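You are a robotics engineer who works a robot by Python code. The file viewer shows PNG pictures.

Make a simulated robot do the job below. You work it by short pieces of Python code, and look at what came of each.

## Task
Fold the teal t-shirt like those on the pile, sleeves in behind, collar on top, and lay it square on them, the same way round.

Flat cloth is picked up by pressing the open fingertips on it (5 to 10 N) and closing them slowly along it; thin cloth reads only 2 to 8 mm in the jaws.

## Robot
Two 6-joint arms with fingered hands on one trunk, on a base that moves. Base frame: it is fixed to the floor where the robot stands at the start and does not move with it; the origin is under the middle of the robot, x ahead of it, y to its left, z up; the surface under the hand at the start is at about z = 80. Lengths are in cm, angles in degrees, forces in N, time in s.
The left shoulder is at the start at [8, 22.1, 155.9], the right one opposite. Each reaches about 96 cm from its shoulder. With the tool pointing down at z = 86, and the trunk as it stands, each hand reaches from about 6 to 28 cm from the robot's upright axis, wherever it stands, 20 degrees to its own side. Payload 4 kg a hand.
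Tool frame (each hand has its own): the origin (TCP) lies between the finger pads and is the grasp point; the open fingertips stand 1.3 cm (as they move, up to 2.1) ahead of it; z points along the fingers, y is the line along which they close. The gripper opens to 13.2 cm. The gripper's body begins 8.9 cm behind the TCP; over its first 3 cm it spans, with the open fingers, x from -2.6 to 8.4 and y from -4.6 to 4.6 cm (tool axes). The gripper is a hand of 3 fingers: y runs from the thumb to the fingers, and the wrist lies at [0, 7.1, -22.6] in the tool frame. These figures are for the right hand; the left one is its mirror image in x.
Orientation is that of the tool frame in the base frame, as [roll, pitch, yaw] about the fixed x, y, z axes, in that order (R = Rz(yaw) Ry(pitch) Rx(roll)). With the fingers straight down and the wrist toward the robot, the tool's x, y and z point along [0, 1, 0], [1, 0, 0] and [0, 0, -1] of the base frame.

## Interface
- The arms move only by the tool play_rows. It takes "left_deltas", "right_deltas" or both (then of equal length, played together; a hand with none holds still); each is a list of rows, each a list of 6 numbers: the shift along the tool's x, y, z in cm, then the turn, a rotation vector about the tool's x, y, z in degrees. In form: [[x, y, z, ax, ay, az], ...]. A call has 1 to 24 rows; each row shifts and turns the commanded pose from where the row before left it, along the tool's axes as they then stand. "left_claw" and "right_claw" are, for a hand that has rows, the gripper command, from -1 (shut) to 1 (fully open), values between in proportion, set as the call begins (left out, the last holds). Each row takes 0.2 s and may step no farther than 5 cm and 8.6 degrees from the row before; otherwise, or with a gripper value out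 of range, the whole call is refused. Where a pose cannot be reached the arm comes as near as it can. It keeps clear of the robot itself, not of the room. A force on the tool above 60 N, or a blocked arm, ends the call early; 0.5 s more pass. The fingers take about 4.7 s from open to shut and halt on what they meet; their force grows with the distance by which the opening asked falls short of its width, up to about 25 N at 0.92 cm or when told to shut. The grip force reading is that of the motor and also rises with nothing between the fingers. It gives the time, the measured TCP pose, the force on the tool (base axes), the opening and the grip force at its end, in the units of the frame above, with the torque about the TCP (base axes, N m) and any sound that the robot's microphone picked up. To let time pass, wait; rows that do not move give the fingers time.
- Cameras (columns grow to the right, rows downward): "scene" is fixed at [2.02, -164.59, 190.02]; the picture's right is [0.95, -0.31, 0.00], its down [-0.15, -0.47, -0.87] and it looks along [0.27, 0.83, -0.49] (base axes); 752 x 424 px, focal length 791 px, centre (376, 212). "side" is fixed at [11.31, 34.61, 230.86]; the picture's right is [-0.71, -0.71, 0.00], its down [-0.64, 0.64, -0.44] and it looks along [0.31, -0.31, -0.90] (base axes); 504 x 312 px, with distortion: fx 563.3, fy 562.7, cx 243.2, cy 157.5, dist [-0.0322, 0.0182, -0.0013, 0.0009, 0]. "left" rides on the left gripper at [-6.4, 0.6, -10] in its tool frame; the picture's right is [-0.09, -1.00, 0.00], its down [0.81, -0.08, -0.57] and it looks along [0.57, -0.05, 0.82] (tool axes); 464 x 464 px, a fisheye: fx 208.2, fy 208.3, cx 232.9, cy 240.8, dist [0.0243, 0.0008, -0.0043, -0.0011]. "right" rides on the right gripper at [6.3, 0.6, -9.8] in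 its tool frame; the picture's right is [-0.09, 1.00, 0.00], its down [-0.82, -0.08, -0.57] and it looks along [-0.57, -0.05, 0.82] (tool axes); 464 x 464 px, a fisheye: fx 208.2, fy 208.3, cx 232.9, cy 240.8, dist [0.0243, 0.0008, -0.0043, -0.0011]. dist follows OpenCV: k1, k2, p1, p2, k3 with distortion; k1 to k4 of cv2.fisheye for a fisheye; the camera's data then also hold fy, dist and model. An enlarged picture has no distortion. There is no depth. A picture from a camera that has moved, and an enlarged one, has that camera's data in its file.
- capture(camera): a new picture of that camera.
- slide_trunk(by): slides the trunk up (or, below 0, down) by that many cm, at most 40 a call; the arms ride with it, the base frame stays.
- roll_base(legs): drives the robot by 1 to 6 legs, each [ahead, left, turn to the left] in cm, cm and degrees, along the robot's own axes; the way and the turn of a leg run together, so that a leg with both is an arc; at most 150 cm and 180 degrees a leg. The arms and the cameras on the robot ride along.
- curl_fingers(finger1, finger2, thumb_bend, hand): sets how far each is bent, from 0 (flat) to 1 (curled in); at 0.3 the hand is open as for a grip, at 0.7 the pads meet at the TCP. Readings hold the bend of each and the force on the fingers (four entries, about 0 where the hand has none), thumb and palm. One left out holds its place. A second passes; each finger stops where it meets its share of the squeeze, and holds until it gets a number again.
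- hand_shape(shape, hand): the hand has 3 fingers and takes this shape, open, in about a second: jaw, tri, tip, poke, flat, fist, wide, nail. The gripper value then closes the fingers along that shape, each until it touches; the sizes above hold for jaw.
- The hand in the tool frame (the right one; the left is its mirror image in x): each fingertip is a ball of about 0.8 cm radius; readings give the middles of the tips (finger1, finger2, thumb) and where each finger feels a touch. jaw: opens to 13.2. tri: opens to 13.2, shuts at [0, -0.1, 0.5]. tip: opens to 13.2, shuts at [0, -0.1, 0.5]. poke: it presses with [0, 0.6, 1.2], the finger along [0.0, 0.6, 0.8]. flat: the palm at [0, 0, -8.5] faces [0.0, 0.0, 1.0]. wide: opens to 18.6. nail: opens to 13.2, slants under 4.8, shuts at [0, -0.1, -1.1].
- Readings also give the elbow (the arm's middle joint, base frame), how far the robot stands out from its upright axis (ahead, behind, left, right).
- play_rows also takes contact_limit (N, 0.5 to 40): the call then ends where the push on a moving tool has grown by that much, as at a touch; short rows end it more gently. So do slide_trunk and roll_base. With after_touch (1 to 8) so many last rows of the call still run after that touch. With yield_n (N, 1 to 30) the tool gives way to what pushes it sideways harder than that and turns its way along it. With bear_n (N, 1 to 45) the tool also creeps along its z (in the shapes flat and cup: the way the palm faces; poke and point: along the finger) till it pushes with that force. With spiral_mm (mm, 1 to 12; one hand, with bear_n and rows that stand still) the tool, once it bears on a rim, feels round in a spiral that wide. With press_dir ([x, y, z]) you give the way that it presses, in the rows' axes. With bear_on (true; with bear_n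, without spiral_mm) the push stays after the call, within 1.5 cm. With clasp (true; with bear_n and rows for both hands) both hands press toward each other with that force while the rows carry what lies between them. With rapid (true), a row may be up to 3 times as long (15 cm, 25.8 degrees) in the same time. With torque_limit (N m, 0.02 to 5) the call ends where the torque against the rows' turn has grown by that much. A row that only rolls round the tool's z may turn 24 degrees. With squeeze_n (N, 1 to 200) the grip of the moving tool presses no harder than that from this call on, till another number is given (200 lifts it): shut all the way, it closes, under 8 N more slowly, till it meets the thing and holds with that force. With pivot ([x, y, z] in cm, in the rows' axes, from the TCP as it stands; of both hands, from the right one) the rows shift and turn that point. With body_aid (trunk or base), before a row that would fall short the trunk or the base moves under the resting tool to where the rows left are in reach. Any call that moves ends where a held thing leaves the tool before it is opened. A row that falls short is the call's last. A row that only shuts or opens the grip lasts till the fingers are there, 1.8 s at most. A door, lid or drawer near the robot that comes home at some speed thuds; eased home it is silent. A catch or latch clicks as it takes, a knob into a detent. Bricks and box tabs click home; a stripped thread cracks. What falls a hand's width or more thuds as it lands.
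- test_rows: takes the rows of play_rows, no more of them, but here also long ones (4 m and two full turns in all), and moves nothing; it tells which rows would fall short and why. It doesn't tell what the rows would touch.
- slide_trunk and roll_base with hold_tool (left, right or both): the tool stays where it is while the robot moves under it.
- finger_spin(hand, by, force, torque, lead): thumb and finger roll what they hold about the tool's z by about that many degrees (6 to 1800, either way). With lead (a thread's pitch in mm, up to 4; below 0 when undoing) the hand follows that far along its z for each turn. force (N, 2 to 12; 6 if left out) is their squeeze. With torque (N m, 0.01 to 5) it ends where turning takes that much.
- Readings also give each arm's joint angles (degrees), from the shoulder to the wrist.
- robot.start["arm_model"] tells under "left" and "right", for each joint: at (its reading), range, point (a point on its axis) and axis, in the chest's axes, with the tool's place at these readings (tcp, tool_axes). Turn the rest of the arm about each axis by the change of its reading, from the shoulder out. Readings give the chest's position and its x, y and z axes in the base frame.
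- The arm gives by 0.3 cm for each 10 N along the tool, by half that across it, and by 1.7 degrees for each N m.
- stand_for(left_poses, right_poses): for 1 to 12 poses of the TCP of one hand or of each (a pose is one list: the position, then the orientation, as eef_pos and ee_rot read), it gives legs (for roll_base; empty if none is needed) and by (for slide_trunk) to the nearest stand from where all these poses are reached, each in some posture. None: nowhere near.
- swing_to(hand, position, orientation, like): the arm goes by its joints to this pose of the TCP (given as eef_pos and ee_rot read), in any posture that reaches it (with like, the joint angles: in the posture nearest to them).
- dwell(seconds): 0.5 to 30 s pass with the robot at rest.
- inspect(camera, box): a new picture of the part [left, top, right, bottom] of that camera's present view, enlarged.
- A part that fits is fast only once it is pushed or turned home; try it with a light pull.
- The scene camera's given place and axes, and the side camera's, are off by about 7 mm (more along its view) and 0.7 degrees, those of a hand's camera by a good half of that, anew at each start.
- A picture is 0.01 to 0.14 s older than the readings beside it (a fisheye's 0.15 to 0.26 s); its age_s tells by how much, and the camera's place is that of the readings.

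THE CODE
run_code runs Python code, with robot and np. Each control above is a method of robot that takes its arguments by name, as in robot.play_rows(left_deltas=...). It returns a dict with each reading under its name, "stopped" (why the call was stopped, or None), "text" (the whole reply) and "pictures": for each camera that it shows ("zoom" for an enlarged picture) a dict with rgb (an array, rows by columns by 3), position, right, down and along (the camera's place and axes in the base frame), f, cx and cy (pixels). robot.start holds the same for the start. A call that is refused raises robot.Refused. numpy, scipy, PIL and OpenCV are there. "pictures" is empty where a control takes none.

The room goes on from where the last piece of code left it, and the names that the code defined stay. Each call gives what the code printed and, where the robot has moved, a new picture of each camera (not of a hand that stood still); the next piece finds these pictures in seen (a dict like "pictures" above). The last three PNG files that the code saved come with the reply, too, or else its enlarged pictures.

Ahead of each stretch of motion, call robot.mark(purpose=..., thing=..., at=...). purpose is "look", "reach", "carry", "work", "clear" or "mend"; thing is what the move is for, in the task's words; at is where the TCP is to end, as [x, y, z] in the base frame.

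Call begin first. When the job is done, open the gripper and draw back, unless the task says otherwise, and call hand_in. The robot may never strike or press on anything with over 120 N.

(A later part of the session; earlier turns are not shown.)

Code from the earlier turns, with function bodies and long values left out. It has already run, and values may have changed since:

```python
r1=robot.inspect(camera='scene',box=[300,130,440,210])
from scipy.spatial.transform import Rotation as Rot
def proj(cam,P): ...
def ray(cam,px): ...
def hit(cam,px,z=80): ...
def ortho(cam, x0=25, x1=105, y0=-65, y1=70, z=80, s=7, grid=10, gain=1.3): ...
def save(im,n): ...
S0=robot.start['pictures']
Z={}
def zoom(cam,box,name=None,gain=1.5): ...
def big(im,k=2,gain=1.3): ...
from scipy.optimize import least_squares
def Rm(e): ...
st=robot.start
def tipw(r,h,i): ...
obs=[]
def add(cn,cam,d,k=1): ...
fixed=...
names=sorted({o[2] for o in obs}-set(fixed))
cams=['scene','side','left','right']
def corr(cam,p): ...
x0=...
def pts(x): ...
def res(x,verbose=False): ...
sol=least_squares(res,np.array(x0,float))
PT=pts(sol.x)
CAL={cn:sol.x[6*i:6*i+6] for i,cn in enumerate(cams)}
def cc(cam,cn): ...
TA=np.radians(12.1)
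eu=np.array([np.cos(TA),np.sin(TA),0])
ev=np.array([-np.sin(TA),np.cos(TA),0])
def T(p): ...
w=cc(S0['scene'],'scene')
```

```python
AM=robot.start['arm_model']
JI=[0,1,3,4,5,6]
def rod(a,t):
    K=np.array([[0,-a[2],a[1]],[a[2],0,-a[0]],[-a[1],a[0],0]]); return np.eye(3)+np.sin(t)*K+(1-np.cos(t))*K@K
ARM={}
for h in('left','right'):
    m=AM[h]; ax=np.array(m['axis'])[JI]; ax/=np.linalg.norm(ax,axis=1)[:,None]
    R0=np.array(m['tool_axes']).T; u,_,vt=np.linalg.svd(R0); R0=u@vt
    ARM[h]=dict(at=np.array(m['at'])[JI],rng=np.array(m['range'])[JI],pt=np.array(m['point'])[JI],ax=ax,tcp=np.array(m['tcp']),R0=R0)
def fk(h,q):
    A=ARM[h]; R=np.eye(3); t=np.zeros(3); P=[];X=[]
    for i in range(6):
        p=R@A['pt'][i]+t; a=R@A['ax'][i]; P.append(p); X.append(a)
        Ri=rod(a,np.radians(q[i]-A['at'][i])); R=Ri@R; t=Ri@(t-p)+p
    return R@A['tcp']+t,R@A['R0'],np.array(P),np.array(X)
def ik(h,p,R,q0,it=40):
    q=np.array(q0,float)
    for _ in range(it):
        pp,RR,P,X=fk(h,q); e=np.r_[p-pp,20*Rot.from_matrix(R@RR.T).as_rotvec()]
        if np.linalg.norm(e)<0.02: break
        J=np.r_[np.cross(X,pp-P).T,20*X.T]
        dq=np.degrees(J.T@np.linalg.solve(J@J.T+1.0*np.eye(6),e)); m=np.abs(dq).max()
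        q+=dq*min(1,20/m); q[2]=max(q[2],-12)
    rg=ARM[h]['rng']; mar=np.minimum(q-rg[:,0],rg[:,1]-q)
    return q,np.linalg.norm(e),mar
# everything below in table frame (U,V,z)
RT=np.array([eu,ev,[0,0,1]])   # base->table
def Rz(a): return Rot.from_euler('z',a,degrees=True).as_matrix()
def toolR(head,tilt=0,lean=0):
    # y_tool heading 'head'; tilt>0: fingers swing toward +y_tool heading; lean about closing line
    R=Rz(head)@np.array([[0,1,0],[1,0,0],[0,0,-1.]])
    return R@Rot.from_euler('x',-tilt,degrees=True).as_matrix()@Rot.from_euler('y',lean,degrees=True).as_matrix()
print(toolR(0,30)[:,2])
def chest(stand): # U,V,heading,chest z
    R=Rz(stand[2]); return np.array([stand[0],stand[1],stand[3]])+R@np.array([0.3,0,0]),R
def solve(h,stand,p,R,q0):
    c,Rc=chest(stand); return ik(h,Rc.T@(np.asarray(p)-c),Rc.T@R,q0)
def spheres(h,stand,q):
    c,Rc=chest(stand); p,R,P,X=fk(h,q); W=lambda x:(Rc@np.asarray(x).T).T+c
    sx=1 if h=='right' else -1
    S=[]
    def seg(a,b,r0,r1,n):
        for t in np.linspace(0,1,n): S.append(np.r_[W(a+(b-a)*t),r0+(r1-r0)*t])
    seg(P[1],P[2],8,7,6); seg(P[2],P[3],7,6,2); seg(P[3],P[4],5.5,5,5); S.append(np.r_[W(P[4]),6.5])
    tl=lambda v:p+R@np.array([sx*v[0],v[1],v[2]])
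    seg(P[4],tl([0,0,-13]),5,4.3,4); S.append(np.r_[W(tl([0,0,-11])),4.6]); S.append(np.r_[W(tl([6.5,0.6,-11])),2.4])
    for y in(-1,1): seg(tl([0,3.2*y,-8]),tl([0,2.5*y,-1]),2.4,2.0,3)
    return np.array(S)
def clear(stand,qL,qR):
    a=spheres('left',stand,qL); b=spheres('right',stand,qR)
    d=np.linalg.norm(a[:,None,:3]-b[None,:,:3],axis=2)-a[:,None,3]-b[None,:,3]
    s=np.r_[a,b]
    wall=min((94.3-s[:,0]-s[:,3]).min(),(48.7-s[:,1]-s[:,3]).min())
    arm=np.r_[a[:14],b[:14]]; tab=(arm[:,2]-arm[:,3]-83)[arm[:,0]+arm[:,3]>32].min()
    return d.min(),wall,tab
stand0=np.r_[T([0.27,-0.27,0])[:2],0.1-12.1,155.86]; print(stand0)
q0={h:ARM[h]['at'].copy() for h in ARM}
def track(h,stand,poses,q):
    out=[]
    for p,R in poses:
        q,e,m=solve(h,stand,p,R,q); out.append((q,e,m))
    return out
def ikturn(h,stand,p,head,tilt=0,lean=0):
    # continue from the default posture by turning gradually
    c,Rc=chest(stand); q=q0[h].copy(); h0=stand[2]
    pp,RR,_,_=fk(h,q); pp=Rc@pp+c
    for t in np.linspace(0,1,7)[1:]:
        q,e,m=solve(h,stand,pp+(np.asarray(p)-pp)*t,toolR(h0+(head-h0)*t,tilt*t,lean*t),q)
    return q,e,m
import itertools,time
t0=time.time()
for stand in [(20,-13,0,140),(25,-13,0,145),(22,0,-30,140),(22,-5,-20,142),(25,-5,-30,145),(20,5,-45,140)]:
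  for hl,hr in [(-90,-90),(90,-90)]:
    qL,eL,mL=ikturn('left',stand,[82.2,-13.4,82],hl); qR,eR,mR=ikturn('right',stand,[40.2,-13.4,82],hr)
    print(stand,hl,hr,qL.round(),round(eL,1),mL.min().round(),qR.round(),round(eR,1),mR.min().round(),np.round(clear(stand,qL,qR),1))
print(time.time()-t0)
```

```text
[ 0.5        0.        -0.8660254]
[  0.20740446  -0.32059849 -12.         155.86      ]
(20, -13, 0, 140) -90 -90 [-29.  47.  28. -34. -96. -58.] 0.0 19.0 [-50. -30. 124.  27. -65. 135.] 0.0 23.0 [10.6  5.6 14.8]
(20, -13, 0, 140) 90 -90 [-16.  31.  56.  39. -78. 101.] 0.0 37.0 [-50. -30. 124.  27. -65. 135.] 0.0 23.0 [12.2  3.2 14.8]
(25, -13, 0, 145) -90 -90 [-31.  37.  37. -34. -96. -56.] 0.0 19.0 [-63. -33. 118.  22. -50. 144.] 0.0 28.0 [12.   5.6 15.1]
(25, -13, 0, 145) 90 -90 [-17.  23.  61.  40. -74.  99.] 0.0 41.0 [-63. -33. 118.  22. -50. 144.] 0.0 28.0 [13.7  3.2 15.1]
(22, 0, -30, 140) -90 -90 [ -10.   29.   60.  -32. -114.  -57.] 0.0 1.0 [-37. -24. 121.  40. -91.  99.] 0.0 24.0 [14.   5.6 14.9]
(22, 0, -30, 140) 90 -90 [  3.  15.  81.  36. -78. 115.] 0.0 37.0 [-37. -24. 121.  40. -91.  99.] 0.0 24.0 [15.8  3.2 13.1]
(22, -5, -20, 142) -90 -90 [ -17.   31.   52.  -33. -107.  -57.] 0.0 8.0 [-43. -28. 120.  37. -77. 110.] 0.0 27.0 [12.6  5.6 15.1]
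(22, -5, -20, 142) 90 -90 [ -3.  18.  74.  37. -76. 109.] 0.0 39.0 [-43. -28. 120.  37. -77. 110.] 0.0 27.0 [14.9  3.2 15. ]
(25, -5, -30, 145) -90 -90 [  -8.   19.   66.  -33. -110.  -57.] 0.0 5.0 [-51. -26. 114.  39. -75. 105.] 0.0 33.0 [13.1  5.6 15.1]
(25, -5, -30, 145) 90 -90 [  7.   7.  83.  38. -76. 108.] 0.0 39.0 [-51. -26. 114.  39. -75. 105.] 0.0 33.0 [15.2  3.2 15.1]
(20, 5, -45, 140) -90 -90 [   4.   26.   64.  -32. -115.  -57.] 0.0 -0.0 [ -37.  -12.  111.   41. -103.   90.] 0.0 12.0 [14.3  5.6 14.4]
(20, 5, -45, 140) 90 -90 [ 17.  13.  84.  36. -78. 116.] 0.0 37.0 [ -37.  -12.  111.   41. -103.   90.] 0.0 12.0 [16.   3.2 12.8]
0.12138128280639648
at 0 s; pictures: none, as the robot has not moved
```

```python
def pair1(c,head,tilt,half=21):
    # c: midpoint; head: y_tool heading; left hand at head+90
    d=np.array([np.cos(np.radians(head+90)),np.sin(np.radians(head+90)),0])
    R=toolR(head,tilt); c=np.asarray(c,float)
    return (c+half*d,R),(c-half*d,R)
def evalpath(stand3,keys,qL,qR,n=5,verbose=False):
    worst=[1e9,1e9,1e9,1e9,0]
    for k in range(len(keys)-1):
        for t in np.linspace(0,1,n+1)[1:]:
            v=np.array(keys[k])*(1-t)+np.array(keys[k+1])*t
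            stand=np.r_[stand3,v[5]]
            L,R_=pair1(v[:3],v[3],v[4])
            qL,eL,mL=solve('left',stand,*L,qL); qR,eR,mR=solve('right',stand,*R_,qR)
            cl=clear(stand,qL,qR)
            worst=[min(worst[0],mL.min(),mR.min()),min(worst[1],cl[0]),min(worst[2],cl[1]),min(worst[3],cl[2]),max(worst[4],eL,eR)]
        if verbose: print(np.round(keys[k+1]),qL.round(),qR.round(),round(min(mL.min(),mR.min())),np.round(cl,1),round(max(eL,eR),1))
    return np.round(worst,1),qL,qR
for s3,z1 in [((22,-10,0),142),((22,-5,0),142),((25,-10,-5),145),((20,-12,0),140)]:
    stand=np.r_[s3,z1]
    qL,_,_=ikturn('left',stand,[82.2,-13.4,82],-90); qR,_,_=ikturn('right',stand,[40.2,-13.4,82],-90)
    keys=[[61.2,-13.4,82,-90,0,z1],[61.2,-13.4,98,-90,0,158],[61.2,-16,120,-90,20,158],[60,-15,120,-50,35,158],[56,-15,120,-5,45,158],[76,-16,97,-5,45,158],[56,-15,83,-5,45,158]]
    print(s3); print(evalpath(s3,keys,qL,qR,verbose=True)[0])
```

```text
(22, -10, 0)
[ 61. -13.  98. -90.   0. 158.] [-32.  53.  12. -33. -89. -50.] [-48. -35. 124.  30. -60. 130.] 10 [15.6  5.7 31.1] 0.1
[ 61. -16. 120. -90.  20. 158.] [ -27.  399.   77.  -22. -124.  286.] [ -59.  -15.  152.   12. -120.  156.] -275 [ 5.   5.6 30.8] 0.0
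[ 60 -15 120 -50  35 158] [ -11.  376.  114.   -4. -135.  318.] [ -44.  -30.  160.    7. -129.   98.] -252 [20.1 15.3 33.1] 0.0
[ 56 -15 120  -5  45 158] [ -17.  338.  152.   -1. -125.  371.] [  12.  -31.  157.    1. -121.   -7.] -214 [24.2 26.5 37. ] 0.0
[ 76 -16  97  -5  45 158] [-10. 359.  93.  -0. -87. 365.] [  7.  -7.  99.   0. -87.  -2.] -235 [24.2 13.4 28. ] 0.0
[ 56 -15  83  -5  45 158] [-17. 337.  88.  -1. -60. 373.] [ 12. -29.  91.   1. -57.  -8.] -213 [24.2 26.3 14.5] 0.0
[-284.4    5.     4.5   14.5  157.1]
(22, -5, 0)
[ 61. -13.  98. -90.   0. 158.] [-36.  56.   8. -31. -89. -47.] [-33. -41. 126.  36. -66. 113.] 6 [16.7  7.4 31.1] 2.6
[ 61. -16. 120. -90.  20. 158.] [ -31.  403.   70. -200. -237.  112.] [ -49.  -22.  158.   15. -119.  149.] -279 [ 7.6  5.6 38. ] 0.0
[ 60 -15 120 -50  35 158] [ -17.  378.  112. -184. -226.  145.] [ -23.  -38.  163.    6. -126.   77.] -254 [22.3 15.3 33.5] 0.0
[ 56 -15 120  -5  45 158] [ -31.  341.  150. -183. -233.  204.] [  30.  -27.  155.    2. -123.  -24.] -217 [24.1 20.3 36.6] 0.0
[ 76 -16  97  -5  45 158] [ -17.  361.   91. -181. -273.  192.] [ 15.  -5.  98.   1. -87. -10.] -237 [24.2 13.4 28. ] 0.0
[ 56 -15  83  -5  45 158] [ -31.  339.   86. -182. -299.  207.] [ 31. -26.  90.   2. -59. -27.] -215 [24.2 19.6 14.5] 0.0
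[-279.4    7.6    5.6   14.5  112.9]
(25, -10, -5)
[ 61. -13.  98. -90.   0. 158.] [ -29.   33.   49.  -33. -105.  -58.] [-58. -36. 124.  28. -58. 134.] 10 [11.3  5.6 31.1] 0.0
[ 61. -16. 120. -90.  20. 158.] [ -24.   32.   90.  -23. -130.  -75.] [ -67.  -14.  152.   11. -120.  159.] -15 [ 6.1  5.6 30.8] 0.0
[ 60 -15 120 -50  35 158] [  -6.   10.  124.   -5. -137.  -42.] [ -54.  -31.  160.    6. -128.  103.] -22 [19.5 15.3 31.7] 0.0
[ 56 -15 120  -5  45 158] [ -15.  -33.  158.   -1. -120.   14.] [   5.  -34.  158.    1. -119.   -5.] -11 [24.2 24.5 38.6] 0.0
[ 76 -16  97  -5  45 158] [ -5.  -8. 100.  -0. -87.   5.] [  1.  -9. 101.   0. -87.  -1.] 28 [24.2 13.4 28. ] 0.0
[ 56 -15  83  -5  45 158] [-15. -30.  91.  -1. -57.  16.] [  6. -30.  91.   1. -56.  -6.] 36 [24.2 25.1 14.5] 0.0
[-22.5   5.8   5.6  14.5   0. ]
(20, -12, 0)
[ 61. -13.  98. -90.   0. 158.] [-29.  56.   5. -34. -84. -50.] [-48. -31. 121.  29. -62. 131.] 3 [15.6  6.3 31.1] 0.7
[ 61. -16. 120. -90.  20. 158.] [ -25.  401.   75. -201. -238.  104.] [ -57.  -10.  148.   13. -121.  155.] -277 [ 3.6  5.6 30.4] 0.0
[ 60 -15 120 -50  35 158] [  -8.  378.  111. -185. -227.  135.] [ -44.  -24.  156.    7. -132.   98.] -254 [18.4 15.3 33.6] 0.0
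[ 56 -15 120  -5  45 158] [ -10.  340.  150. -180. -234.  184.] [   3.  -27.  155.   -0. -123.    2.] -216 [24.2 30.1 36.7] 0.0
[ 76 -16  97  -5  45 158] [  -6.  362.   90. -180. -273.  181.] [  3.  -4.  96.  -0. -87.   2.] -238 [24.2 13.4 28. ] 0.0
[ 56 -15  83  -5  45 158] [ -10.  339.   86. -180. -300.  185.] [  3. -27.  90.  -0. -58.   2.] -215 [24.2 29.9 14.5] 0.0
[-276.8    3.6    4.2    4.    64.7]
at 0 s; pictures: none, as the robot has not moved
```

```python
def ik(h,p,R,q0,it=40):
    q=np.array(q0,float)
    for _ in range(it):
        pp,RR,P,X=fk(h,q); e=np.r_[p-pp,20*Rot.from_matrix(R@RR.T).as_rotvec()]
        if np.linalg.norm(e)<0.02: break
        J=np.r_[np.cross(X,pp-P).T,20*X.T]
        dq=np.degrees(J.T@np.linalg.solve(J@J.T+1.0*np.eye(6),e)); m=np.abs(dq).max()
        q+=dq*min(1,20/m); q[2]=max(q[2],14)
    rg=ARM[h]['rng']; mar=np.minimum(q-rg[:,0],rg[:,1]-q)
    return q,np.linalg.norm(e),mar
out=[]
for U in (12,16,20):
 for V in (-18,-12,-6):
  for H in (0,-10,-20):
   best=None
   for z1 in (126,132,138,144):
    stand=np.r_[U,V,H,z1]
    qL,eL,mL=ikturn('left',stand,[82.2,-13.4,81.5],-90); qR,eR,mR=ikturn('right',stand,[40.2,-13.4,81.5],-90)
    m=min(mL.min(),mR.min(),qL[2]-15)-50*max(eL,eR)
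    if best is None or m>best[0]: best=(m,z1,qL,qR)
   m,z1,qL,qR=best
   if m<3: continue
   zt=81.5+158-z1
   keys=[[61.2,-13.4,81.5,-90,0,z1],[61.2,-13.4,min(zt,100),-90,0,z1+min(zt,100)-81.5],[62,-15,102,-62,25,158],[61,-16,109,-33,50,158],[59,-17,119,-5,70,158],[78,-18,97,-5,45,158],[59,-17,83,-5,45,158]]
   w,_,_=evalpath((U,V,H),keys,qL,qR,n=3)
   out.append((min(m,w[0]),U,V,H,z1,round(m),w))
for o in sorted(out,key=lambda o:-o[0])[:14]: print(o)
```

```text
(np.float64(5.9), 12, -18, 0, 126, 11, array([5.9, 3. , 5. , 8.4, 0. ]))
(np.float64(5.8), 12, -18, -10, 132, 11, array([ 5.8,  2.9,  5. , 14.5,  0. ]))
(np.float64(5.7), 12, -12, -10, 132, 14, array([ 5.7,  7.2,  5. , 14.5,  0. ]))
(np.float64(5.0), 12, -6, -10, 126, 8, array([ 5. ,  9.2,  5. , 14.5,  0. ]))
(np.float64(3.9), 16, -6, -10, 132, 9, array([ 3.9, 10.1,  5. , 14.5,  0. ]))
(np.float64(3.4), 12, -6, -20, 132, 8, array([ 3.4,  8.6,  5. , 14.5,  0. ]))
(np.float64(3.0), 12, -18, -20, 138, 15, array([ 3. ,  3.2,  5. , 14.5,  0. ]))
(np.float64(2.1), 12, -12, -20, 138, 16, array([ 2.1,  7.3,  5. , 14.5,  0. ]))
(np.float64(2.0), 16, -18, 0, 132, 11, array([ 2. ,  3.9,  5. , 12.8,  0. ]))
(np.float64(1.8), 16, -18, -10, 138, 14, array([ 1.8,  4.5,  5. , 14.5,  0. ]))
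(np.float64(1.8), 16, -12, -10, 138, 16, array([ 1.8,  8.8,  5. , 14.5,  0. ]))
(np.float64(1.7), 16, -12, 0, 132, 10, array([ 1.7,  8.6,  5. , 14.5,  0. ]))
(np.float64(0.8), 20, -6, -10, 138, 11, array([ 0.8, 12.1,  5. , 14.5,  0. ]))
(np.float64(0.5), 20, -6, 0, 132, 6, array([ 0.5, 11.4,  5. , 14.5,  0. ]))
at 0 s; pictures: none, as the robot has not moved
```

```python
s3=(13,-12,-8); z1=131; stand=np.r_[s3,z1]
qL,eL,mL=ikturn('left',stand,[82.2,-13.4,81.5],-90); qR,eR,mR=ikturn('right',stand,[40.2,-13.4,81.5],-90)
print(qL.round(),qR.round(),eL,eR,clear(stand,qL,qR))
keys=[[61.2,-13.4,81.5,-90,0,z1],[61.2,-13.4,95,-90,0,z1+13.5],[61.2,-13.4,108,-90,0,z1+26.5],[62,-13.4,108,-76,12,157.5],[62,-14,109,-62,28,157.5],[62,-15,112,-45,48,157.5],[61,-16,116,-25,62,157.5],[60,-17,119,-5,70,157.5],[79,-18,97,-5,45,157.5],[60,-17,83,-5,45,157.5]]
print(evalpath(s3,keys,qL,qR,n=3,verbose=True)[0])
print('phase 2')
def pair2(c,ang,hl,hr,tl,tr,leftfar,half=7,ll=0,lr=0):
    d=np.array([np.cos(np.radians(ang)),np.sin(np.radians(ang)),0])*(1 if leftfar else -1); c=np.asarray(c,float)
    return (c+half*d,toolR(ang+hl,tl,ll)),(c-half*d,toolR(ang+hr,tr,lr))
for s3,zc in [((13,-12,-8),135),((15,-5,10),140),((15,0,15),140),((20,8,10),145),((20,-10,45),145)]:
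  for hl,hr in [(90,-90),(-90,-90),(90,90)]:
   for lf in (True,False):
    line=[]
    for c,tilt,dz in [((69,-16,82),0,0),((72,38,111),30,18),((72,17,86),30,0)]:
        stand=np.r_[s3,min(158,zc+dz)]
        L,R_=pair2(c,-5,hl,hr,0,0,lf)
        qL,eL,mL=ikturn('left',stand,L[0],hl-5,tilt*np.sign(hl)); qR,eR,mR=ikturn('right',stand,R_[0],hr-5,tilt*np.sign(hr))
        cl=clear(stand,qL,qR)
        line.append('m%4.0f e%3.0f self%4.1f wall%4.1f'%(min(mL.min(),mR.min()),max(eL,eR),cl[0],cl[1]))
    print(s3,hl,hr,lf,' | '.join(line))
```

```text
[ -19.   51.   35.  -36. -103.  -66.] [-41. -15. 129.  33. -89. 130.] 0.002622012380718502 0.00019225294426194957 (np.float64(6.707171476779404), np.float64(5.597363733055047), np.float64(8.695024213211553))
[ 61. -13.  95. -90.   0. 144.] [ -19.   51.   35.  -36. -103.  -66.] [-41. -15. 129.  33. -89. 130.] 12 [ 6.7  5.6 22.2] 0.0
[ 61. -13. 108. -90.   0. 158.] [ -19.   51.   35.  -36. -103.  -66.] [-41. -15. 129.  33. -89. 130.] 12 [ 6.7  5.6 35.2] 0.0
[ 62. -13. 108. -76.  12. 158.] [ -10.   42.   54.  -25. -109.  -63.] [ -38.  -12.  128.   28. -105.  116.] 6 [ 8.8  4.9 35.6] 0.0
[ 62. -14. 109. -62.  28. 158.] [  -1.   29.   77.  -10. -113.  -56.] [ -40.  -12.  129.   13. -116.  100.] -1 [12.3  9.3 35.9] 0.0
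[ 62. -15. 112. -45.  48. 158.] [   7.   12.  102.    6. -108.  -42.] [ -41.  -17.  133.   -8. -114.   74.] 1 [17.  14.8 31.8] 0.0
[ 61. -16. 116. -25.  62. 158.] [ 10.  -7. 125.  10. -99. -24.] [-28. -24. 139. -15. -99.  40.] 8 [24.2 22.2 32.7] 0.0
[ 60. -17. 119.  -5.  70. 158.] [ -1. -26. 141.  -2. -85.   4.] [ -5. -22. 139.  -1. -87.   1.] 6 [24.2 30.6 37.5] 0.0
[ 79. -18.  97.  -5.  45. 158.] [  2.  13.  77.  -0. -85.   1.] [ -4.  17.  71.  -0. -83.   1.] 30 [24.2 10.4 28.5] 0.0
[ 60. -17.  83.  -5.  45. 158.] [ -0. -11.  79.  -0. -64.   3.] [ -4.  -7.  76.  -0. -64.   1.] 51 [24.2 29.4 14.5] 0.0
[-2.4  6.7  4.7 13.2  0. ]
phase 2
(13, -12, -8) 90 -90 True m  26 e  0 self 0.5 wall 9.4 | m   0 e 27 self 2.5 wall 3.6 | m   8 e  0 self-3.1 wall 6.9
(13, -12, -8) 90 -90 False m  24 e  0 self 0.5 wall 9.5 | m -12 e 48 self10.3 wall 6.4 | m  -1 e 26 self 4.2 wall 5.7
(13, -12, -8) -90 -90 True m   8 e  0 self-5.3 wall12.4 | m  12 e 27 self 4.1 wall 3.6 | m  19 e  0 self-8.9 wall10.3
(13, -12, -8) -90 -90 False m  -7 e  0 self-7.4 wall 9.5 | m  12 e 48 self13.0 wall 6.4 | m  12 e 26 self 3.8 wall 5.7
(13, -12, -8) 90 90 True m  -6 e  0 self-7.5 wall 9.4 | m   0 e 33 self 5.5 wall 4.9 | m   8 e  0 self-7.3 wall 6.9
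(13, -12, -8) 90 90 False m  15 e  0 self-4.8 wall11.2 | m -12 e 58 self11.4 wall 6.4 | m  -1 e 24 self 7.7 wall 5.7
(15, -5, 10) 90 -90 True m  12 e 10 self 6.0 wall 6.0 | m  12 e  0 self-3.6 wall 6.4 | m  25 e  0 self 0.5 wall 6.9
(15, -5, 10) 90 -90 False m  26 e  0 self 0.5 wall 9.5 | m  -3 e 15 self 5.5 wall 3.6 | m  11 e  0 self 0.5 wall 7.0
(15, -5, 10) -90 -90 True m  12 e 31 self 6.3 wall 6.6 | m  31 e  0 self-8.9 wall 6.4 | m  12 e  3 self-3.4 wall 9.4
(15, -5, 10) -90 -90 False m   7 e  0 self-8.7 wall 9.5 | m  12 e 15 self 5.8 wall 3.6 | m   9 e  0 self-4.4 wall 7.0
(15, -5, 10) 90 90 True m  -1 e 10 self-0.6 wall 6.0 | m  12 e 13 self-3.4 wall 0.9 | m   9 e  0 self-9.4 wall 6.9
(15, -5, 10) 90 90 False m   9 e  0 self-6.2 wall11.2 | m  -3 e 38 self 4.9 wall 3.6 | m  11 e  0 self-3.8 wall 9.3
(15, 0, 15) 90 -90 True m  12 e 19 self12.0 wall 3.7 | m  14 e  0 self-2.0 wall 6.4 | m  32 e  0 self 0.5 wall 6.9
(15, 0, 15) 90 -90 False m  20 e  0 self 0.5 wall 9.5 | m  -1 e  0 self 0.5 wall 6.4 | m  14 e  0 self 0.5 wall 7.0
(15, 0, 15) -90 -90 True m  12 e 41 self10.7 wall 6.5 | m  27 e  0 self-9.3 wall 6.4 | m  12 e 19 self 6.2 wall 4.3
(15, 0, 15) -90 -90 False m  12 e  8 self-6.9 wall 9.5 | m  23 e  0 self-1.9 wall 6.4 | m   6 e  0 self-5.6 wall 7.0
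(15, 0, 15) 90 90 True m   3 e 19 self 8.7 wall 3.7 | m  11 e  0 self-8.2 wall 6.4 | m   5 e  0 self-8.7 wall 6.9
(15, 0, 15) 90 90 False m  11 e  0 self-7.3 wall11.2 | m  -1 e 15 self 3.8 wall 1.3 | m  14 e  0 self-3.8 wall 9.3
(20, 8, 10) 90 -90 True m  12 e 31 self 8.6 wall 5.7 | m   6 e  0 self-3.7 wall 6.4 | m  34 e  0 self 0.5 wall 6.9
(20, 8, 10) 90 -90 False m  20 e  0 self-0.1 wall 9.5 | m  -4 e  0 self 0.5 wall 6.4 | m  22 e  0 self 0.5 wall 7.0
(20, 8, 10) -90 -90 True m  12 e 47 self 9.8 wall 7.4 | m  16 e  0 self-8.5 wall 6.4 | m  12 e 20 self 8.2 wall 3.5
(20, 8, 10) -90 -90 False m  12 e 22 self-5.7 wall 9.5 | m  11 e  0 self-2.6 wall 6.4 | m  -1 e  0 self-6.7 wall 7.0
(20, 8, 10) 90 90 True m  12 e 31 self 7.8 wall 5.7 | m  -0 e  0 self-6.9 wall 6.4 | m  10 e  0 self-7.5 wall 6.9
(20, 8, 10) 90 90 False m  20 e  0 self-8.7 wall 9.6 | m  -4 e  0 self-3.8 wall 6.4 | m  19 e  0 self-4.4 wall 9.3
(20, -10, 45) 90 -90 True m  12 e 30 self 6.1 wall 2.2 | m  12 e 16 self11.5 wall 2.1 | m  12 e 19 self16.9 wall-0.7
(20, -10, 45) 90 -90 False m  23 e  0 self 0.5 wall 9.5 | m   7 e  0 self 0.5 wall 6.4 | m  25 e  0 self 0.5 wall 7.0
(20, -10, 45) -90 -90 True m  12 e 37 self-0.5 wall 2.6 | m  12 e 14 self 3.5 wall 5.6 | m  12 e 35 self11.3 wall 1.6
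(20, -10, 45) -90 -90 False m  12 e 12 self-6.8 wall 9.5 | m  37 e  0 self-0.1 wall 6.4 | m  25 e  0 self-4.1 wall 7.0
(20, -10, 45) 90 90 True m   5 e 30 self 7.0 wall 2.2 | m   1 e 16 self 4.6 wall 2.1 | m   8 e 19 self 9.5 wall-0.7
(20, -10, 45) 90 90 False m  10 e  0 self-6.4 wall11.2 | m   7 e  0 self-3.8 wall 6.4 | m  14 e  0 self-3.8 wall 9.3
at 0 s; pictures: none, as the robot has not moved
```

```python
from scipy.optimize import minimize
def pair1(c,head,tilt,half=21,ll=0,lr=0):
    d=np.array([np.cos(np.radians(head+90)),np.sin(np.radians(head+90)),0]); c=np.asarray(c,float)
    return (c+half*d,toolR(head,tilt,ll)),(c-half*d,toolR(head,tilt,lr))
def evalpath(stand3,keys,qL,qR,n=5,verbose=False):
    worst=[1e9,1e9,1e9,1e9,0]
    keys=[list(k)+[0]*(8-len(k)) for k in keys]
    for k in range(len(keys)-1):
        for t in np.linspace(0,1,n+1)[1:]:
            v=np.array(keys[k])*(1-t)+np.array(keys[k+1])*t
            stand=np.r_[stand3,v[5]]
            L,R_=pair1(v[:3],v[3],v[4],21,v[6],v[7])
            qL,eL,mL=solve('left',stand,*L,qL); qR,eR,mR=solve('right',stand,*R_,qR)
            cl=clear(stand,qL,qR)
            worst=[min(worst[0],mL.min(),mR.min()),min(worst[1],cl[0]),min(worst[2],cl[1]),min(worst[3],cl[2]),max(worst[4],eL,eR)]
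        if verbose: print(np.round(keys[k+1]),qL.round(),qR.round(),round(min(mL.min(),mR.min())),np.round(cl,1),round(max(eL,eR),1))
    return np.round(worst,1),qL,qR
s3=(13,-11,-12); z1=133; stand=np.r_[s3,z1]
qL,eL,mL=ikturn('left',stand,[82.2,-13.4,81.5],-90); qR,eR,mR=ikturn('right',stand,[40.2,-13.4,81.5],-90)
print(qL.round(),qR.round(),eL,eR,clear(stand,qL,qR))
print(toolR(-90,0,10)[:,2])
keys=[[61.2,-13.4,81.5,-90,0,z1],[61.2,-13.4,106,-90,0,z1+24.5],[62,-13.4,106,-76,17,157.5,0,4],[63,-14,107,-60,38,157.5,0,8],[63,-15,110,-43,55,157.5,0,6],[62,-16,114,-24,66,157.5],[61,-17,118,-5,70,157.5],[79,-18,97,-5,45,157.5],[60,-17,83,-5,45,157.5]]
print(evalpath(s3,keys,qL,qR,n=3,verbose=True)[0])

# ---- motion helpers (table frame) ----
LAST=dict(r=robot.start)
def pose(h,r=None):
    r=r or LAST['r']; return RT@np.array(r[h+'_eef_pos']),RT@Rm(r[h+'_ee_rot'])
def B(p): return (RT.T@np.asarray(p,float)).round(1).tolist()
def curstand(r=None):
    r=r or LAST['r']; x,y,hd=r['robot x, y, heading']; t=T([x,y,0]); return np.array([t[0],t[1],hd-12.1,r['chest position'][2]])
def curq(h,r=None): return np.array((r or LAST['r'])[h+'_joint angles'])[JI]
def deltas(start,poses):
    p,R=start; rows=[]
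    for p2,R2 in poses:
        rows.append(np.r_[R.T@(p2-p),np.degrees(Rot.from_matrix(R.T@R2).as_rotvec())].round(4).tolist()); p,R=p2,R2
    return rows
def lerp(a,b,t): return (a[0]+(b[0]-a[0])*t, a[1]@Rot.from_rotvec(Rot.from_matrix(a[1].T@b[1]).as_rotvec()*t).as_matrix())
def ease(n,a=0.25):
    t=(np.arange(n)+.5)/n; v=np.minimum(1,np.minimum(t,1-t)/a); v=np.maximum(v,0.25); return np.cumsum(v)/v.sum()
def check(PL,PR,stand=None,verbose=False):
    stand=curstand() if stand is None else stand
    qL,qR=curq('left'),curq('right'); w=[1e9]*4+[0]
    for a,b in zip(PL,PR):
        qL,eL,mL=solve('left',stand,*a,qL); qR,eR,mR=solve('right',stand,*b,qR); cl=clear(stand,qL,qR)
        if verbose: print(qL.round(),qR.round(),round(min(mL.min(),mR.min())),np.round(cl,1),round(max(eL,eR),1))
        w=[min(w[0],mL.min(),mR.min()),min(w[1],cl[0]),min(w[2],cl[1]),min(w[3],cl[2]),max(w[4],eL,eR)]
    return 'margin %.0f self %.1f wall %.1f table %.1f err %.1f'%tuple(w)
def show(r=None):
    r=r or LAST['r']; print('t',r['time_s'],'stopped',r['stopped'],'stand',curstand(r).round(1))
    for h in('left','right'):
        p,R=pose(h,r); y=R[:,1]
        print(h,p.round(2),'z',R[:,2].round(2),'yhead %.1f'%np.degrees(np.arctan2(y[1],y[0])),'F',(RT@np.array(r[h+'_ft_force'])).round(1),'w',r[h+'_gripper_width'],'gf',r[h+'_gripper_force'],'q',curq(h,r).round(),'\n   tips',r[h+'_fingertips'],r[h+'_finger forces'])
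def do(f,**k):
    r=f(**k); LAST['r']=r; return r
def play(PL=None,PR=None,start=None,**k):
    if PL is not None: k['left_deltas']=deltas(start[0] if start else pose('left'),PL)
    if PR is not None: k['right_deltas']=deltas(start[1] if start else pose('right'),PR)
    return do(robot.play_rows,**k)
def claw(w): return w/13.2*2-1
show()
d=Rz(-stand0[2])@np.r_[np.array(s3[:2])-stand0[:2],0]; print(d)
```

```text
[ -15.   48.   37.  -36. -103.  -65.] [-42. -14. 125.  34. -88. 125.] 0.002593858915908492 0.00015049124032174408 (np.float64(7.251538130853724), np.float64(5.596767191203895), np.float64(11.776268950281889))
[ 1.73648178e-01  3.85576410e-17 -9.84807753e-01]
[ 61. -13. 106. -90.   0. 158.   0.   0.] [ -15.   48.   37.  -36. -103.  -65.] [-42. -14. 125.  34. -88. 125.] 12 [ 7.3  5.6 36.3] 0.0
[ 62. -13. 106. -76.  17. 158.   0.   4.] [  -5.   36.   59.  -21. -107.  -63.] [ -44.  -13.  125.   21. -101.  112.] 8 [ 9.1  5.4 36.9] 0.0
[ 63. -14. 107. -60.  38. 158.   0.   8.] [   6.   23.   81.   -2. -105.  -55.] [ -47.  -16.  126.    2. -104.   90.] 10 [12.9 10.4 34.4] 0.0
[ 63. -15. 110. -43.  55. 158.   0.   6.] [ 14.   7. 103.  11. -99. -42.] [ -42.  -21.  130.  -13. -100.   65.] 15 [18.2 14.5 30.7] 0.0
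[ 62. -16. 114. -24.  66. 158.   0.   0.] [ 15. -12. 124.  11. -89. -25.] [-28. -23. 133. -16. -90.  38.] 14 [24.2 21.7 31.7] 0.0
[ 61. -17. 118.  -5.  70. 158.   0.   0.] [  2. -27. 140.  -3. -83.   5.] [ -7. -18. 134.  -0. -86.   0.] 7 [24.2 29.6 37.1] 0.0
[ 79. -18.  97.  -5.  45. 158.   0.   0.] [  6.  11.  80.  -0. -86.   2.] [ -8.  20.  67.  -0. -82.   1.] 29 [24.2 10.4 28.5] 0.0
[ 60. -17.  83.  -5.  45. 158.   0.   0.] [  3. -13.  81.  -0. -63.   4.] [ -7.  -5.  73.   0. -64.  -0.] 51 [24.2 29.4 14.5] 0.0
[ 6.8  7.3  4.9 14.5  0. ]
t 0.0 stopped None stand [  0.2  -0.3 -12.  155.9]
left [63.36  8.95 94.24] z [-0.  0. -1.] yhead -12.1 F [0. 0. 0.] w 13.19 gf 0.1 q [   0.   39.   37.    0. -116.    0.] 
   tips [[-1.19, 7.42, 0.55], [1.14, 7.37, 0.45], [0.05, -7.52, 0.41]] [0.0, 0.1, 0.0, 0.1, 0.0, 0.0]
right [ 54.06 -34.19  94.23] z [-0. -0. -1.] yhead -12.1 F [0. 0. 0.] w 13.19 gf 0.0 q [   0.   39.   37.   -0. -116.    0.] 
   tips [[1.21, 7.35, 0.51], [-1.25, 7.43, 0.57], [-0.01, -7.54, 0.42]] [0.0, 0.1, 0.1, 0.0, 0.0, 0.1]
[14.73341906 -7.7863008   0.        ]
at 0 s; pictures: none, as the robot has not moved
```

```python
robot.mark(purpose='reach',thing='teal t-shirt, shoulder and hem on its left fold line',at=B([82.2,-13.4,82]))
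r=do(robot.roll_base,legs=[[14.7,-7.8,0]]); show(); print(r['text'])
```

```text
t 2.4 stopped None stand [ 12.8 -10.7 -12.1 155.9]
left [76.17 -1.72 94.28] z [-0.  0. -1.] yhead -12.1 F [-0.1 -0.5  0. ] w 13.19 gf 0.0 q [  -0.   39.   37.    0. -116.    0.] 
   tips [[-1.19, 7.42, 0.55], [1.14, 7.37, 0.45], [0.05, -7.52, 0.41]] [0.0, 0.0, 0.0, 0.0, 0.1, 0.0]
right [ 66.88 -44.84  94.25] z [-0. -0. -1.] yhead -12.1 F [-0.  -0.6 -0.2] w 13.19 gf 0.1 q [   0.   39.   37.    0. -116.    0.] 
   tips [[1.21, 7.35, 0.51], [-1.25, 7.43, 0.57], [-0.01, -7.54, 0.42]] [0.0, 0.0, 0.1, 0.0, 0.0, 0.0]
time_s: 2.4
left_eef_pos: [74.84, 14.29, 94.28]
left_ee_rot: [-180.0, 0.0, 90.0]
left_ft_force: [0.0, -0.5, 0.0]
left_moment: [0.09, 0.01, 0.01]
left_gripper_width: 13.19
left_gripper_force: 0.0
left_shape: jaw
left_bend: [0.3, 0.3, 0.3]
left_finger forces: [0.0, 0.0, 0.0, 0.0, 0.1, 0.0]
left_fingertips: [[-1.19, 7.42, 0.55], [1.14, 7.37, 0.45], [0.05, -7.52, 0.41]]
left_joint angles: [-0.1, 38.8, 0.0, 37.2, 0.0, -115.8, 0.0]
left_elbow: [49.2, 14.3, 129.0]
right_eef_pos: [74.79, -29.83, 94.25]
right_ee_rot: [-179.9, 0.1, 90.0]
right_ft_force: [0.1, -0.6, -0.2]
right_moment: [0.08, 0.01, -0.04]
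right_gripper_width: 13.19
right_gripper_force: 0.1
right_shape: jaw
right_bend: [0.3, 0.3, 0.3]
right_finger forces: [0.0, 0.0, 0.1, 0.0, 0.0, 0.0]
right_fingertips: [[1.21, 7.35, 0.51], [-1.25, 7.43, 0.57], [-0.01, -7.54, 0.42]]
right_joint angles: [0.0, 38.8, 0.0, 37.1, 0.0, -115.8, 0.0]
right_elbow: [49.3, -29.8, 129.0]
trunk travel left (down, up): [-81.1, 2.9]
robot x, y, heading: [14.79, -7.79, 0.0]
stands out: [73.0, 29.0, 29.0, 29.0]
chest position: [15.31, -7.73, 155.86]
chest axes: [[1.0, -0.0001, -0.0033], [0.0001, 1.0, -0.0001], [0.0033, 0.0001, 1.0]]
at 2 s; pictures: scene, right, left, side
```

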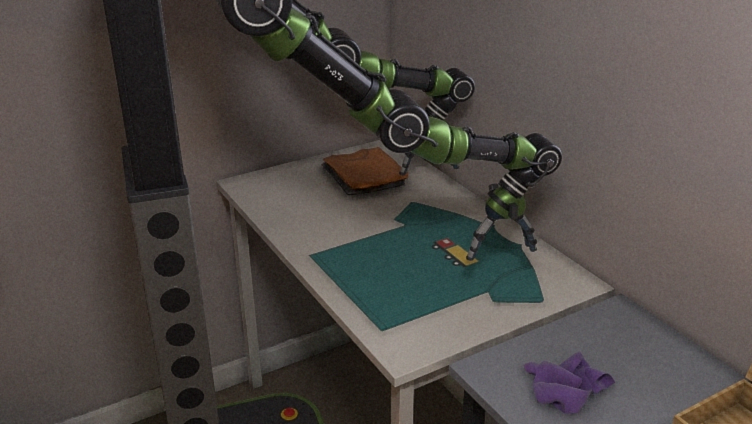

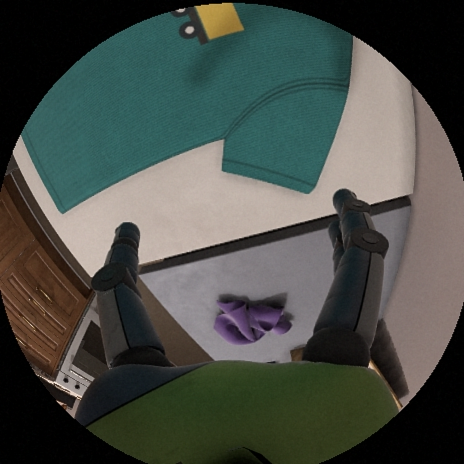

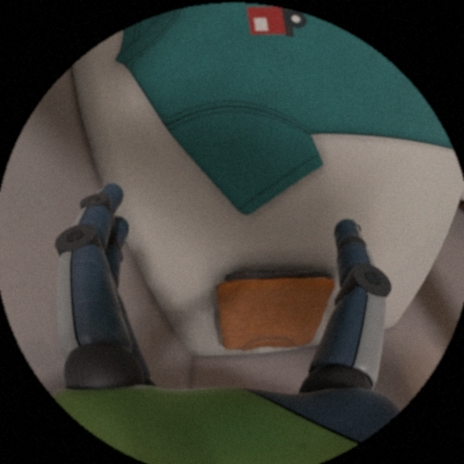

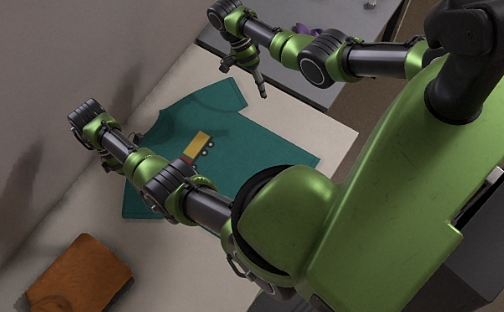

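```python
Z['pile0']=zoom('scene',[310,135,420,200],'za.png',1.8)
Z['pile0s']=zoom('side',[10,220,150,312],'zb.png',1.8)
S1=dict(seen)
def orthoT(cam,u0=25,u1=100,v0=-60,v1=55,z=80.3,s=8,grid=10,gain=1.3):
    c=dict(cam)
    for k in('position','right','down','along'): c[k]=RT@np.asarray(cam[k])
    return ortho(c,u0,u1,v0,v1,z,s,grid,gain)
# hand-camera corrections kept in the tool frame
def handcal(h):
    R=Rm(robot.start[h+'_ee_rot']); return np.r_[R.T@CAL[h][:3],R.T@CAL[h][3:]]
HC={h:handcal(h) for h in('left','right')}
def ch(cam,h,r=None):
    R=Rm((r or LAST['r'])[h+'_ee_rot']); return corr(cam,np.r_[R@HC[h][:3],R@HC[h][3:]])
a=orthoT(ch(seen['left'],'left')); b=orthoT(ch(seen['right'],'right')); c=a.copy(); c[:,int(78*8):]=b[:,int(78*8):]; save(c,'zc.png')
stand=curstand(); dz=stand[3]-133
tl=(np.array([82.2,-13.4,86+dz]),toolR(-90)); tr=(np.array([40.4,-13.4,86+dz]),toolR(-90))
def path2(a,b,n,lead=1.0):
    out=[]
    for t in ease(n):
        p=lerp(a,b,t)[0]; R=lerp(a,b,t)[1]; p=p.copy(); p[2]=a[0][2]+(b[0][2]-a[0][2])*t**lead; out.append((p,R))
    return out
PL=path2(pose('left'),tl,16,2.2); PR=path2(pose('right'),tr,16,1.6)
print(check(PL,PR,verbose=True))
print(robot.test_rows(left_deltas=deltas(pose('left'),PL),right_deltas=deltas(pose('right'),PR))['text'])
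```

```text
[  -0.   42.   30.   -1. -113.   -1.] [  -0.   39.   36.    1. -115.    2.] 0 [25.6  4.6 27.3] 0.0
[  -1.   43.   28.   -2. -111.   -3.] [  -1.   36.   42.    3. -118.    5.] -3 [24.6  4.5 27.4] 0.0
[  -2.   45.   24.   -4. -110.   -6.] [  -2.   31.   51.    7. -121.   11.] -6 [22.9  4.4 27.4] 0.0
[  -3.   49.   18.   -7. -106.  -10.] [  -3.   26.   60.   13. -124.   20.] -9 [20.9  4.2 27.7] 0.0
[  -5.   52.   14.  -10. -103.  -14.] [  -5.   20.   70.   19. -126.   31.] -11 [19.1  3.6 28.9] 2.0
[  -6.   53.   14.  -13. -102.  -18.] [  -6.   15.   79.   26. -126.   42.] -11 [17.7  3.3 28.7] 3.1
[  -7.   54.   14.  -16. -101.  -23.] [  -9.   11.   87.   31. -125.   53.] -10 [16.8  3.4 28.4] 3.0
[  -9.   54.   14.  -19. -102.  -28.] [ -11.    6.   94.   36. -123.   64.] -8 [16.   3.8 28.4] 1.6
[ -10.   52.   19.  -23. -104.  -34.] [ -14.    2.  101.   40. -120.   75.] -5 [15.6  4.3 28.5] 0.0
[ -11.   50.   26.  -26. -107.  -41.] [ -18.   -1.  108.   42. -116.   85.] -1 [13.3  4.5 28.8] 0.0
[ -12.   48.   32.  -29. -108.  -48.] [ -22.   -5.  114.   43. -111.   95.] 4 [11.7  4.7 29.2] 0.0
[ -13.   48.   37.  -32. -109.  -55.] [ -27.   -8.  120.   42. -106.  106.] 6 [10.   5.  32.6] 0.0
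[ -14.   47.   41.  -34. -110.  -61.] [ -32.  -10.  124.   40. -101.  115.] 5 [ 8.   5.2 33.5] 0.0
[ -15.   47.   44.  -36. -110.  -66.] [-36. -11. 127.  38. -98. 122.] 5 [ 6.9  5.4 34.1] 0.0
[ -15.   47.   45.  -37. -110.  -69.] [-39. -11. 129.  36. -96. 126.] 5 [ 6.3  5.5 34.5] 0.0
[ -15.   47.   46.  -37. -110.  -70.] [-41. -12. 130.  35. -95. 129.] 5 [ 6.1  5.6 34.7] 0.0
margin -11 self 6.1 wall 3.3 table 27.3 err 3.1
right hand would fall short: row 1, 2, 3, 4, 5, 6, 7, 8, 9, 10, 11, 12, 13, 14, 15, 16 (row 1: joint 5 at its end (1 is at the shoulder); short by 0.6 cm and 1.0 degrees; another posture of the arm reaches the last pose; with body_aid the robot looks for a place from which the rows are in reach)
left fingertips at the last pose, as now bent (base frame): [[83.4, -3.4, 108.5], [85.7, -2.9, 108.5], [81.4, 11.5, 108.6]]
right fingertips at the last pose, as now bent (base frame): [[44.9, -11.6, 108.5], [42.5, -12.1, 108.5], [40.6, 2.7, 108.6]]
at 2 s; pictures: scene, side, za.png, zb.png, zc.png
```

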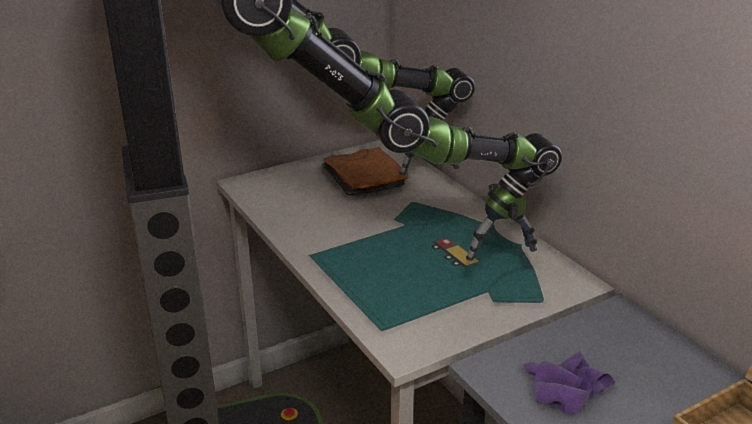

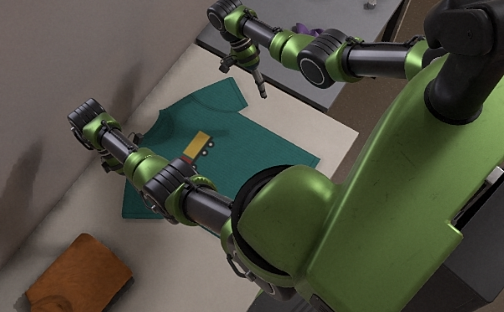

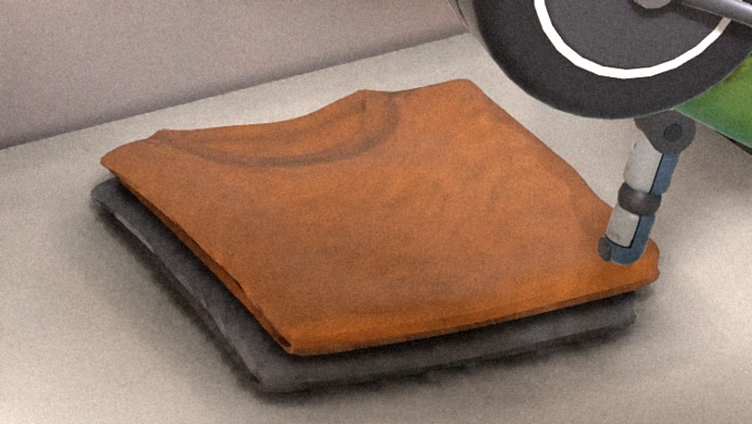

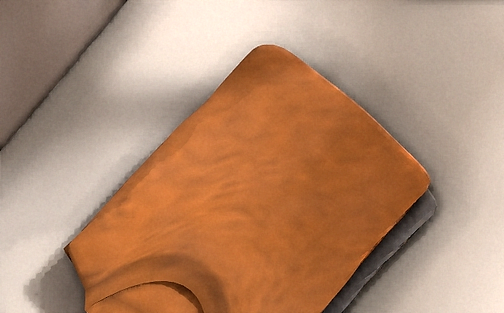

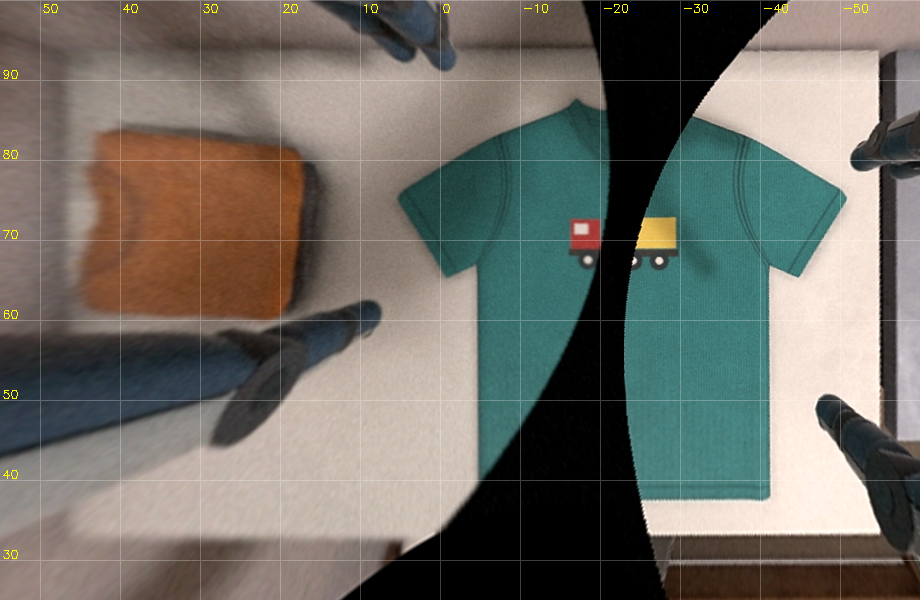

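```python
def fkw(h,stand,q):
    c,Rc=chest(stand); p,R,_,_=fk(h,q); return Rc@p+c,Rc@R
def jpath(h,target,n,qg=None,stand=None,ts=None):
    stand=curstand() if stand is None else stand
    qa,_,_=solve(h,stand,*pose(h),curq(h))
    qb,e,m=solve(h,stand,*target,qg if qg is not None else qa)
    assert e<0.1,(e,qb)
    return [fkw(h,stand,qa+(qb-qa)*t) for t in (ease(n) if ts is None else ts)]
tl=(np.array([82.3,-13.3,85+dz]),toolR(-90)); tr=(np.array([40.3,-13.3,85+dz]),toolR(-90))
PL=jpath('left',tl,16,[-15,47,46,-37,-110,-70]); PR=jpath('right',tr,16,[-41,-12,130,35,-95,129])
print(check(PL,PR,verbose=True)); print([p.round().tolist() for p,_ in PL]); print([p.round().tolist() for p,_ in PR])
DL=np.array(deltas(pose('left'),PL)); DR=np.array(deltas(pose('right'),PR))
print([np.linalg.norm(D[:,s],axis=1).max() for D in(DL,DR) for s in(slice(0,3),slice(3,6))])
print(robot.test_rows(left_deltas=DL.tolist(),right_deltas=DR.tolist())['text'])
```

```text
[  -0.   41.   32.   -1. -113.   -1.] [  -1.   40.   33.    1. -113.    3.] 2 [25.3  4.7 27.3] 0.0
[  -1.   42.   32.   -2. -113.   -4.] [  -2.   39.   36.    2. -112.    7.] 2 [23.9  4.6 27.2] 0.0
[  -2.   42.   33.   -4. -113.   -7.] [  -4.   36.   41.    3. -111.   13.] 2 [21.6  4.4 27.3] 0.0
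[  -3.   42.   34.   -6. -112.  -12.] [  -7.   32.   48.    6. -110.   22.] 3 [18.5  4.2 27.4] 0.0
[  -4.   43.   35.   -9. -112.  -18.] [ -11.   28.   56.    9. -108.   33.] 3 [15.3  4.1 27.8] 0.0
[  -5.   43.   36.  -12. -112.  -23.] [ -14.   23.   64.   12. -107.   43.] 3 [12.5  4.  28.4] 0.0
[  -6.   44.   37.  -15. -111.  -29.] [ -17.   19.   72.   14. -105.   54.] 4 [10.3  4.  29.2] 0.0
[  -8.   44.   38.  -18. -111.  -35.] [ -21.   15.   80.   17. -103.   64.] 4 [ 9.   4.  28.7] 0.0
[  -9.   45.   39.  -21. -110.  -40.] [ -24.   10.   88.   20. -102.   75.] 5 [ 8.3  4.1 28.5] 0.0
[ -10.   45.   40.  -24. -110.  -46.] [ -27.    6.   96.   23. -100.   85.] 5 [ 6.4  4.3 28.6] 0.0
[ -11.   46.   41.  -27. -110.  -52.] [-31.   1. 104.  26. -99.  96.] 5 [ 5.6  4.5 28.8] 0.0
[ -13.   46.   42.  -31. -109.  -57.] [-34.  -3. 112.  28. -97. 106.] 6 [ 5.7  4.8 29.3] 0.0
[ -14.   47.   43.  -33. -109.  -62.] [-37.  -7. 119.  31. -96. 115.] 6 [ 5.2  5.  32.7] 0.0
[ -14.   47.   43.  -35. -109.  -66.] [-39. -10. 124.  33. -95. 122.] 6 [ 5.5  5.3 33.4] 0.0
[ -15.   47.   44.  -36. -108.  -68.] [-40. -11. 127.  34. -94. 126.] 7 [ 5.9  5.4 33.9] 0.0
[ -15.   47.   44.  -37. -108.  -69.] [-41. -12. 129.  34. -94. 129.] 7 [ 6.3  5.5 34.2] 0.0
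margin 2 self 5.2 wall 4.0 table 27.2 err 0.0
[[76.0, -2.0, 94.0], [77.0, -2.0, 95.0], [77.0, -3.0, 95.0], [78.0, -4.0, 96.0], [79.0, -5.0, 97.0], [80.0, -6.0, 98.0], [80.0, -7.0, 99.0], [81.0, -8.0, 100.0], [81.0, -9.0, 101.0], [82.0, -10.0, 103.0], [82.0, -11.0, 104.0], [82.0, -12.0, 105.0], [82.0, -12.0, 106.0], [82.0, -13.0, 107.0], [82.0, -13.0, 108.0], [82.0, -13.0, 108.0]]
[[67.0, -44.0, 94.0], [68.0, -43.0, 94.0], [68.0, -42.0, 94.0], [69.0, -40.0, 94.0], [68.0, -37.0, 94.0], [67.0, -34.0, 94.0], [66.0, -31.0, 95.0], [64.0, -28.0, 96.0], [61.0, -25.0, 97.0], [58.0, -23.0, 99.0], [54.0, -20.0, 101.0], [50.0, -18.0, 103.0], [46.0, -16.0, 105.0], [43.0, -14.0, 106.0], [42.0, -14.0, 107.0], [40.0, -13.0, 108.0]]
[np.float64(1.6686581944784258), np.float64(6.662024371015165), np.float64(5.143622935247101), np.float64(7.813866957531335)]
every row is in reach
left fingertips at the last pose, as now bent (base frame): [[83.4, -3.3, 107.5], [85.8, -2.8, 107.5], [81.5, 11.6, 107.6]]
right fingertips at the last pose, as now bent (base frame): [[44.8, -11.6, 107.5], [42.4, -12.1, 107.5], [40.5, 2.7, 107.6]]
at 2 s; pictures: scene, side
```

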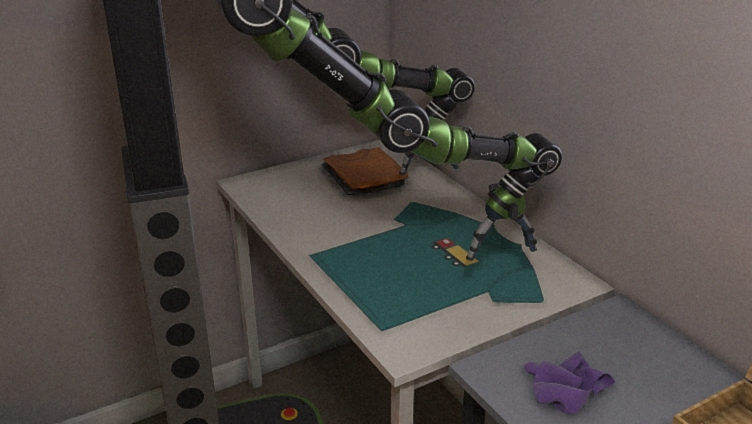

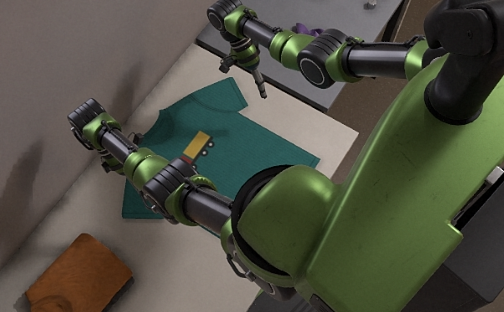

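```python
PL=jpath('left',tl,19,[-15,47,46,-37,-110,-70]); PR=jpath('right',tr,19,[-41,-12,130,35,-95,129])
r=play(PL,PR,left_claw=claw(4.8),right_claw=claw(4.8)); show()
if r['stopped'] is None and abs(pose('left')[0][2]-tl[0][2])<1 and abs(pose('right')[0][2]-tr[0][2])<1:
    r=do(robot.slide_trunk,by=-22.5); show()
```

```text
t 7.6 stopped None stand [ 12.8 -10.7 -12.1 155.9]
left [ 82.16 -13.29 107.98] z [-0. -0. -1.] yhead -90.0 F [ 0.2 -0.4 -0.5] w 4.79 gf 0.0 q [ -15.   46.   48.  -37. -110.  -70.] 
   tips [[-1.23, 3.22, 0.49], [1.2, 3.24, 0.49], [0.02, -3.25, 0.47]] [0.0, 0.0, 0.0, 0.0, 0.0, 0.0]
right [ 40.18 -13.31 108.03] z [ 0. -0. -1.] yhead -90.1 F [ 0.3 -0.7 -0.1] w 4.82 gf 0.1 q [-42. -13. 130.  34. -94. 129.] 
   tips [[1.21, 3.27, 0.52], [-1.22, 3.26, 0.49], [0.0, -3.29, 0.44]] [0.1, 0.0, 0.0, 0.0, 0.0, 0.0]
t 10.8 stopped None stand [ 12.8 -10.7 -12.1 133.4]
left [ 82.1  -13.3   85.52] z [-0. -0. -1.] yhead -90.0 F [0.3 0.  0.2] w 4.79 gf 0.1 q [ -16.   46.   48.  -37. -110.  -70.] 
   tips [[-1.23, 3.22, 0.49], [1.2, 3.24, 0.49], [0.02, -3.25, 0.47]] [0.1, 0.0, 0.0, 0.0, 0.1, 0.0]
right [ 40.11 -13.33  85.55] z [ 0. -0. -1.] yhead -90.1 F [-0.2 -0.2  0.4] w 4.82 gf 0.1 q [-42. -13. 130.  34. -94. 129.] 
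   tips [[1.21, 3.27, 0.52], [-1.22, 3.26, 0.49], [0.0, -3.29, 0.44]] [0.0, 0.1, 0.1, 0.0, 0.0, 0.1]
at 11 s; pictures: scene, right, left, side
```

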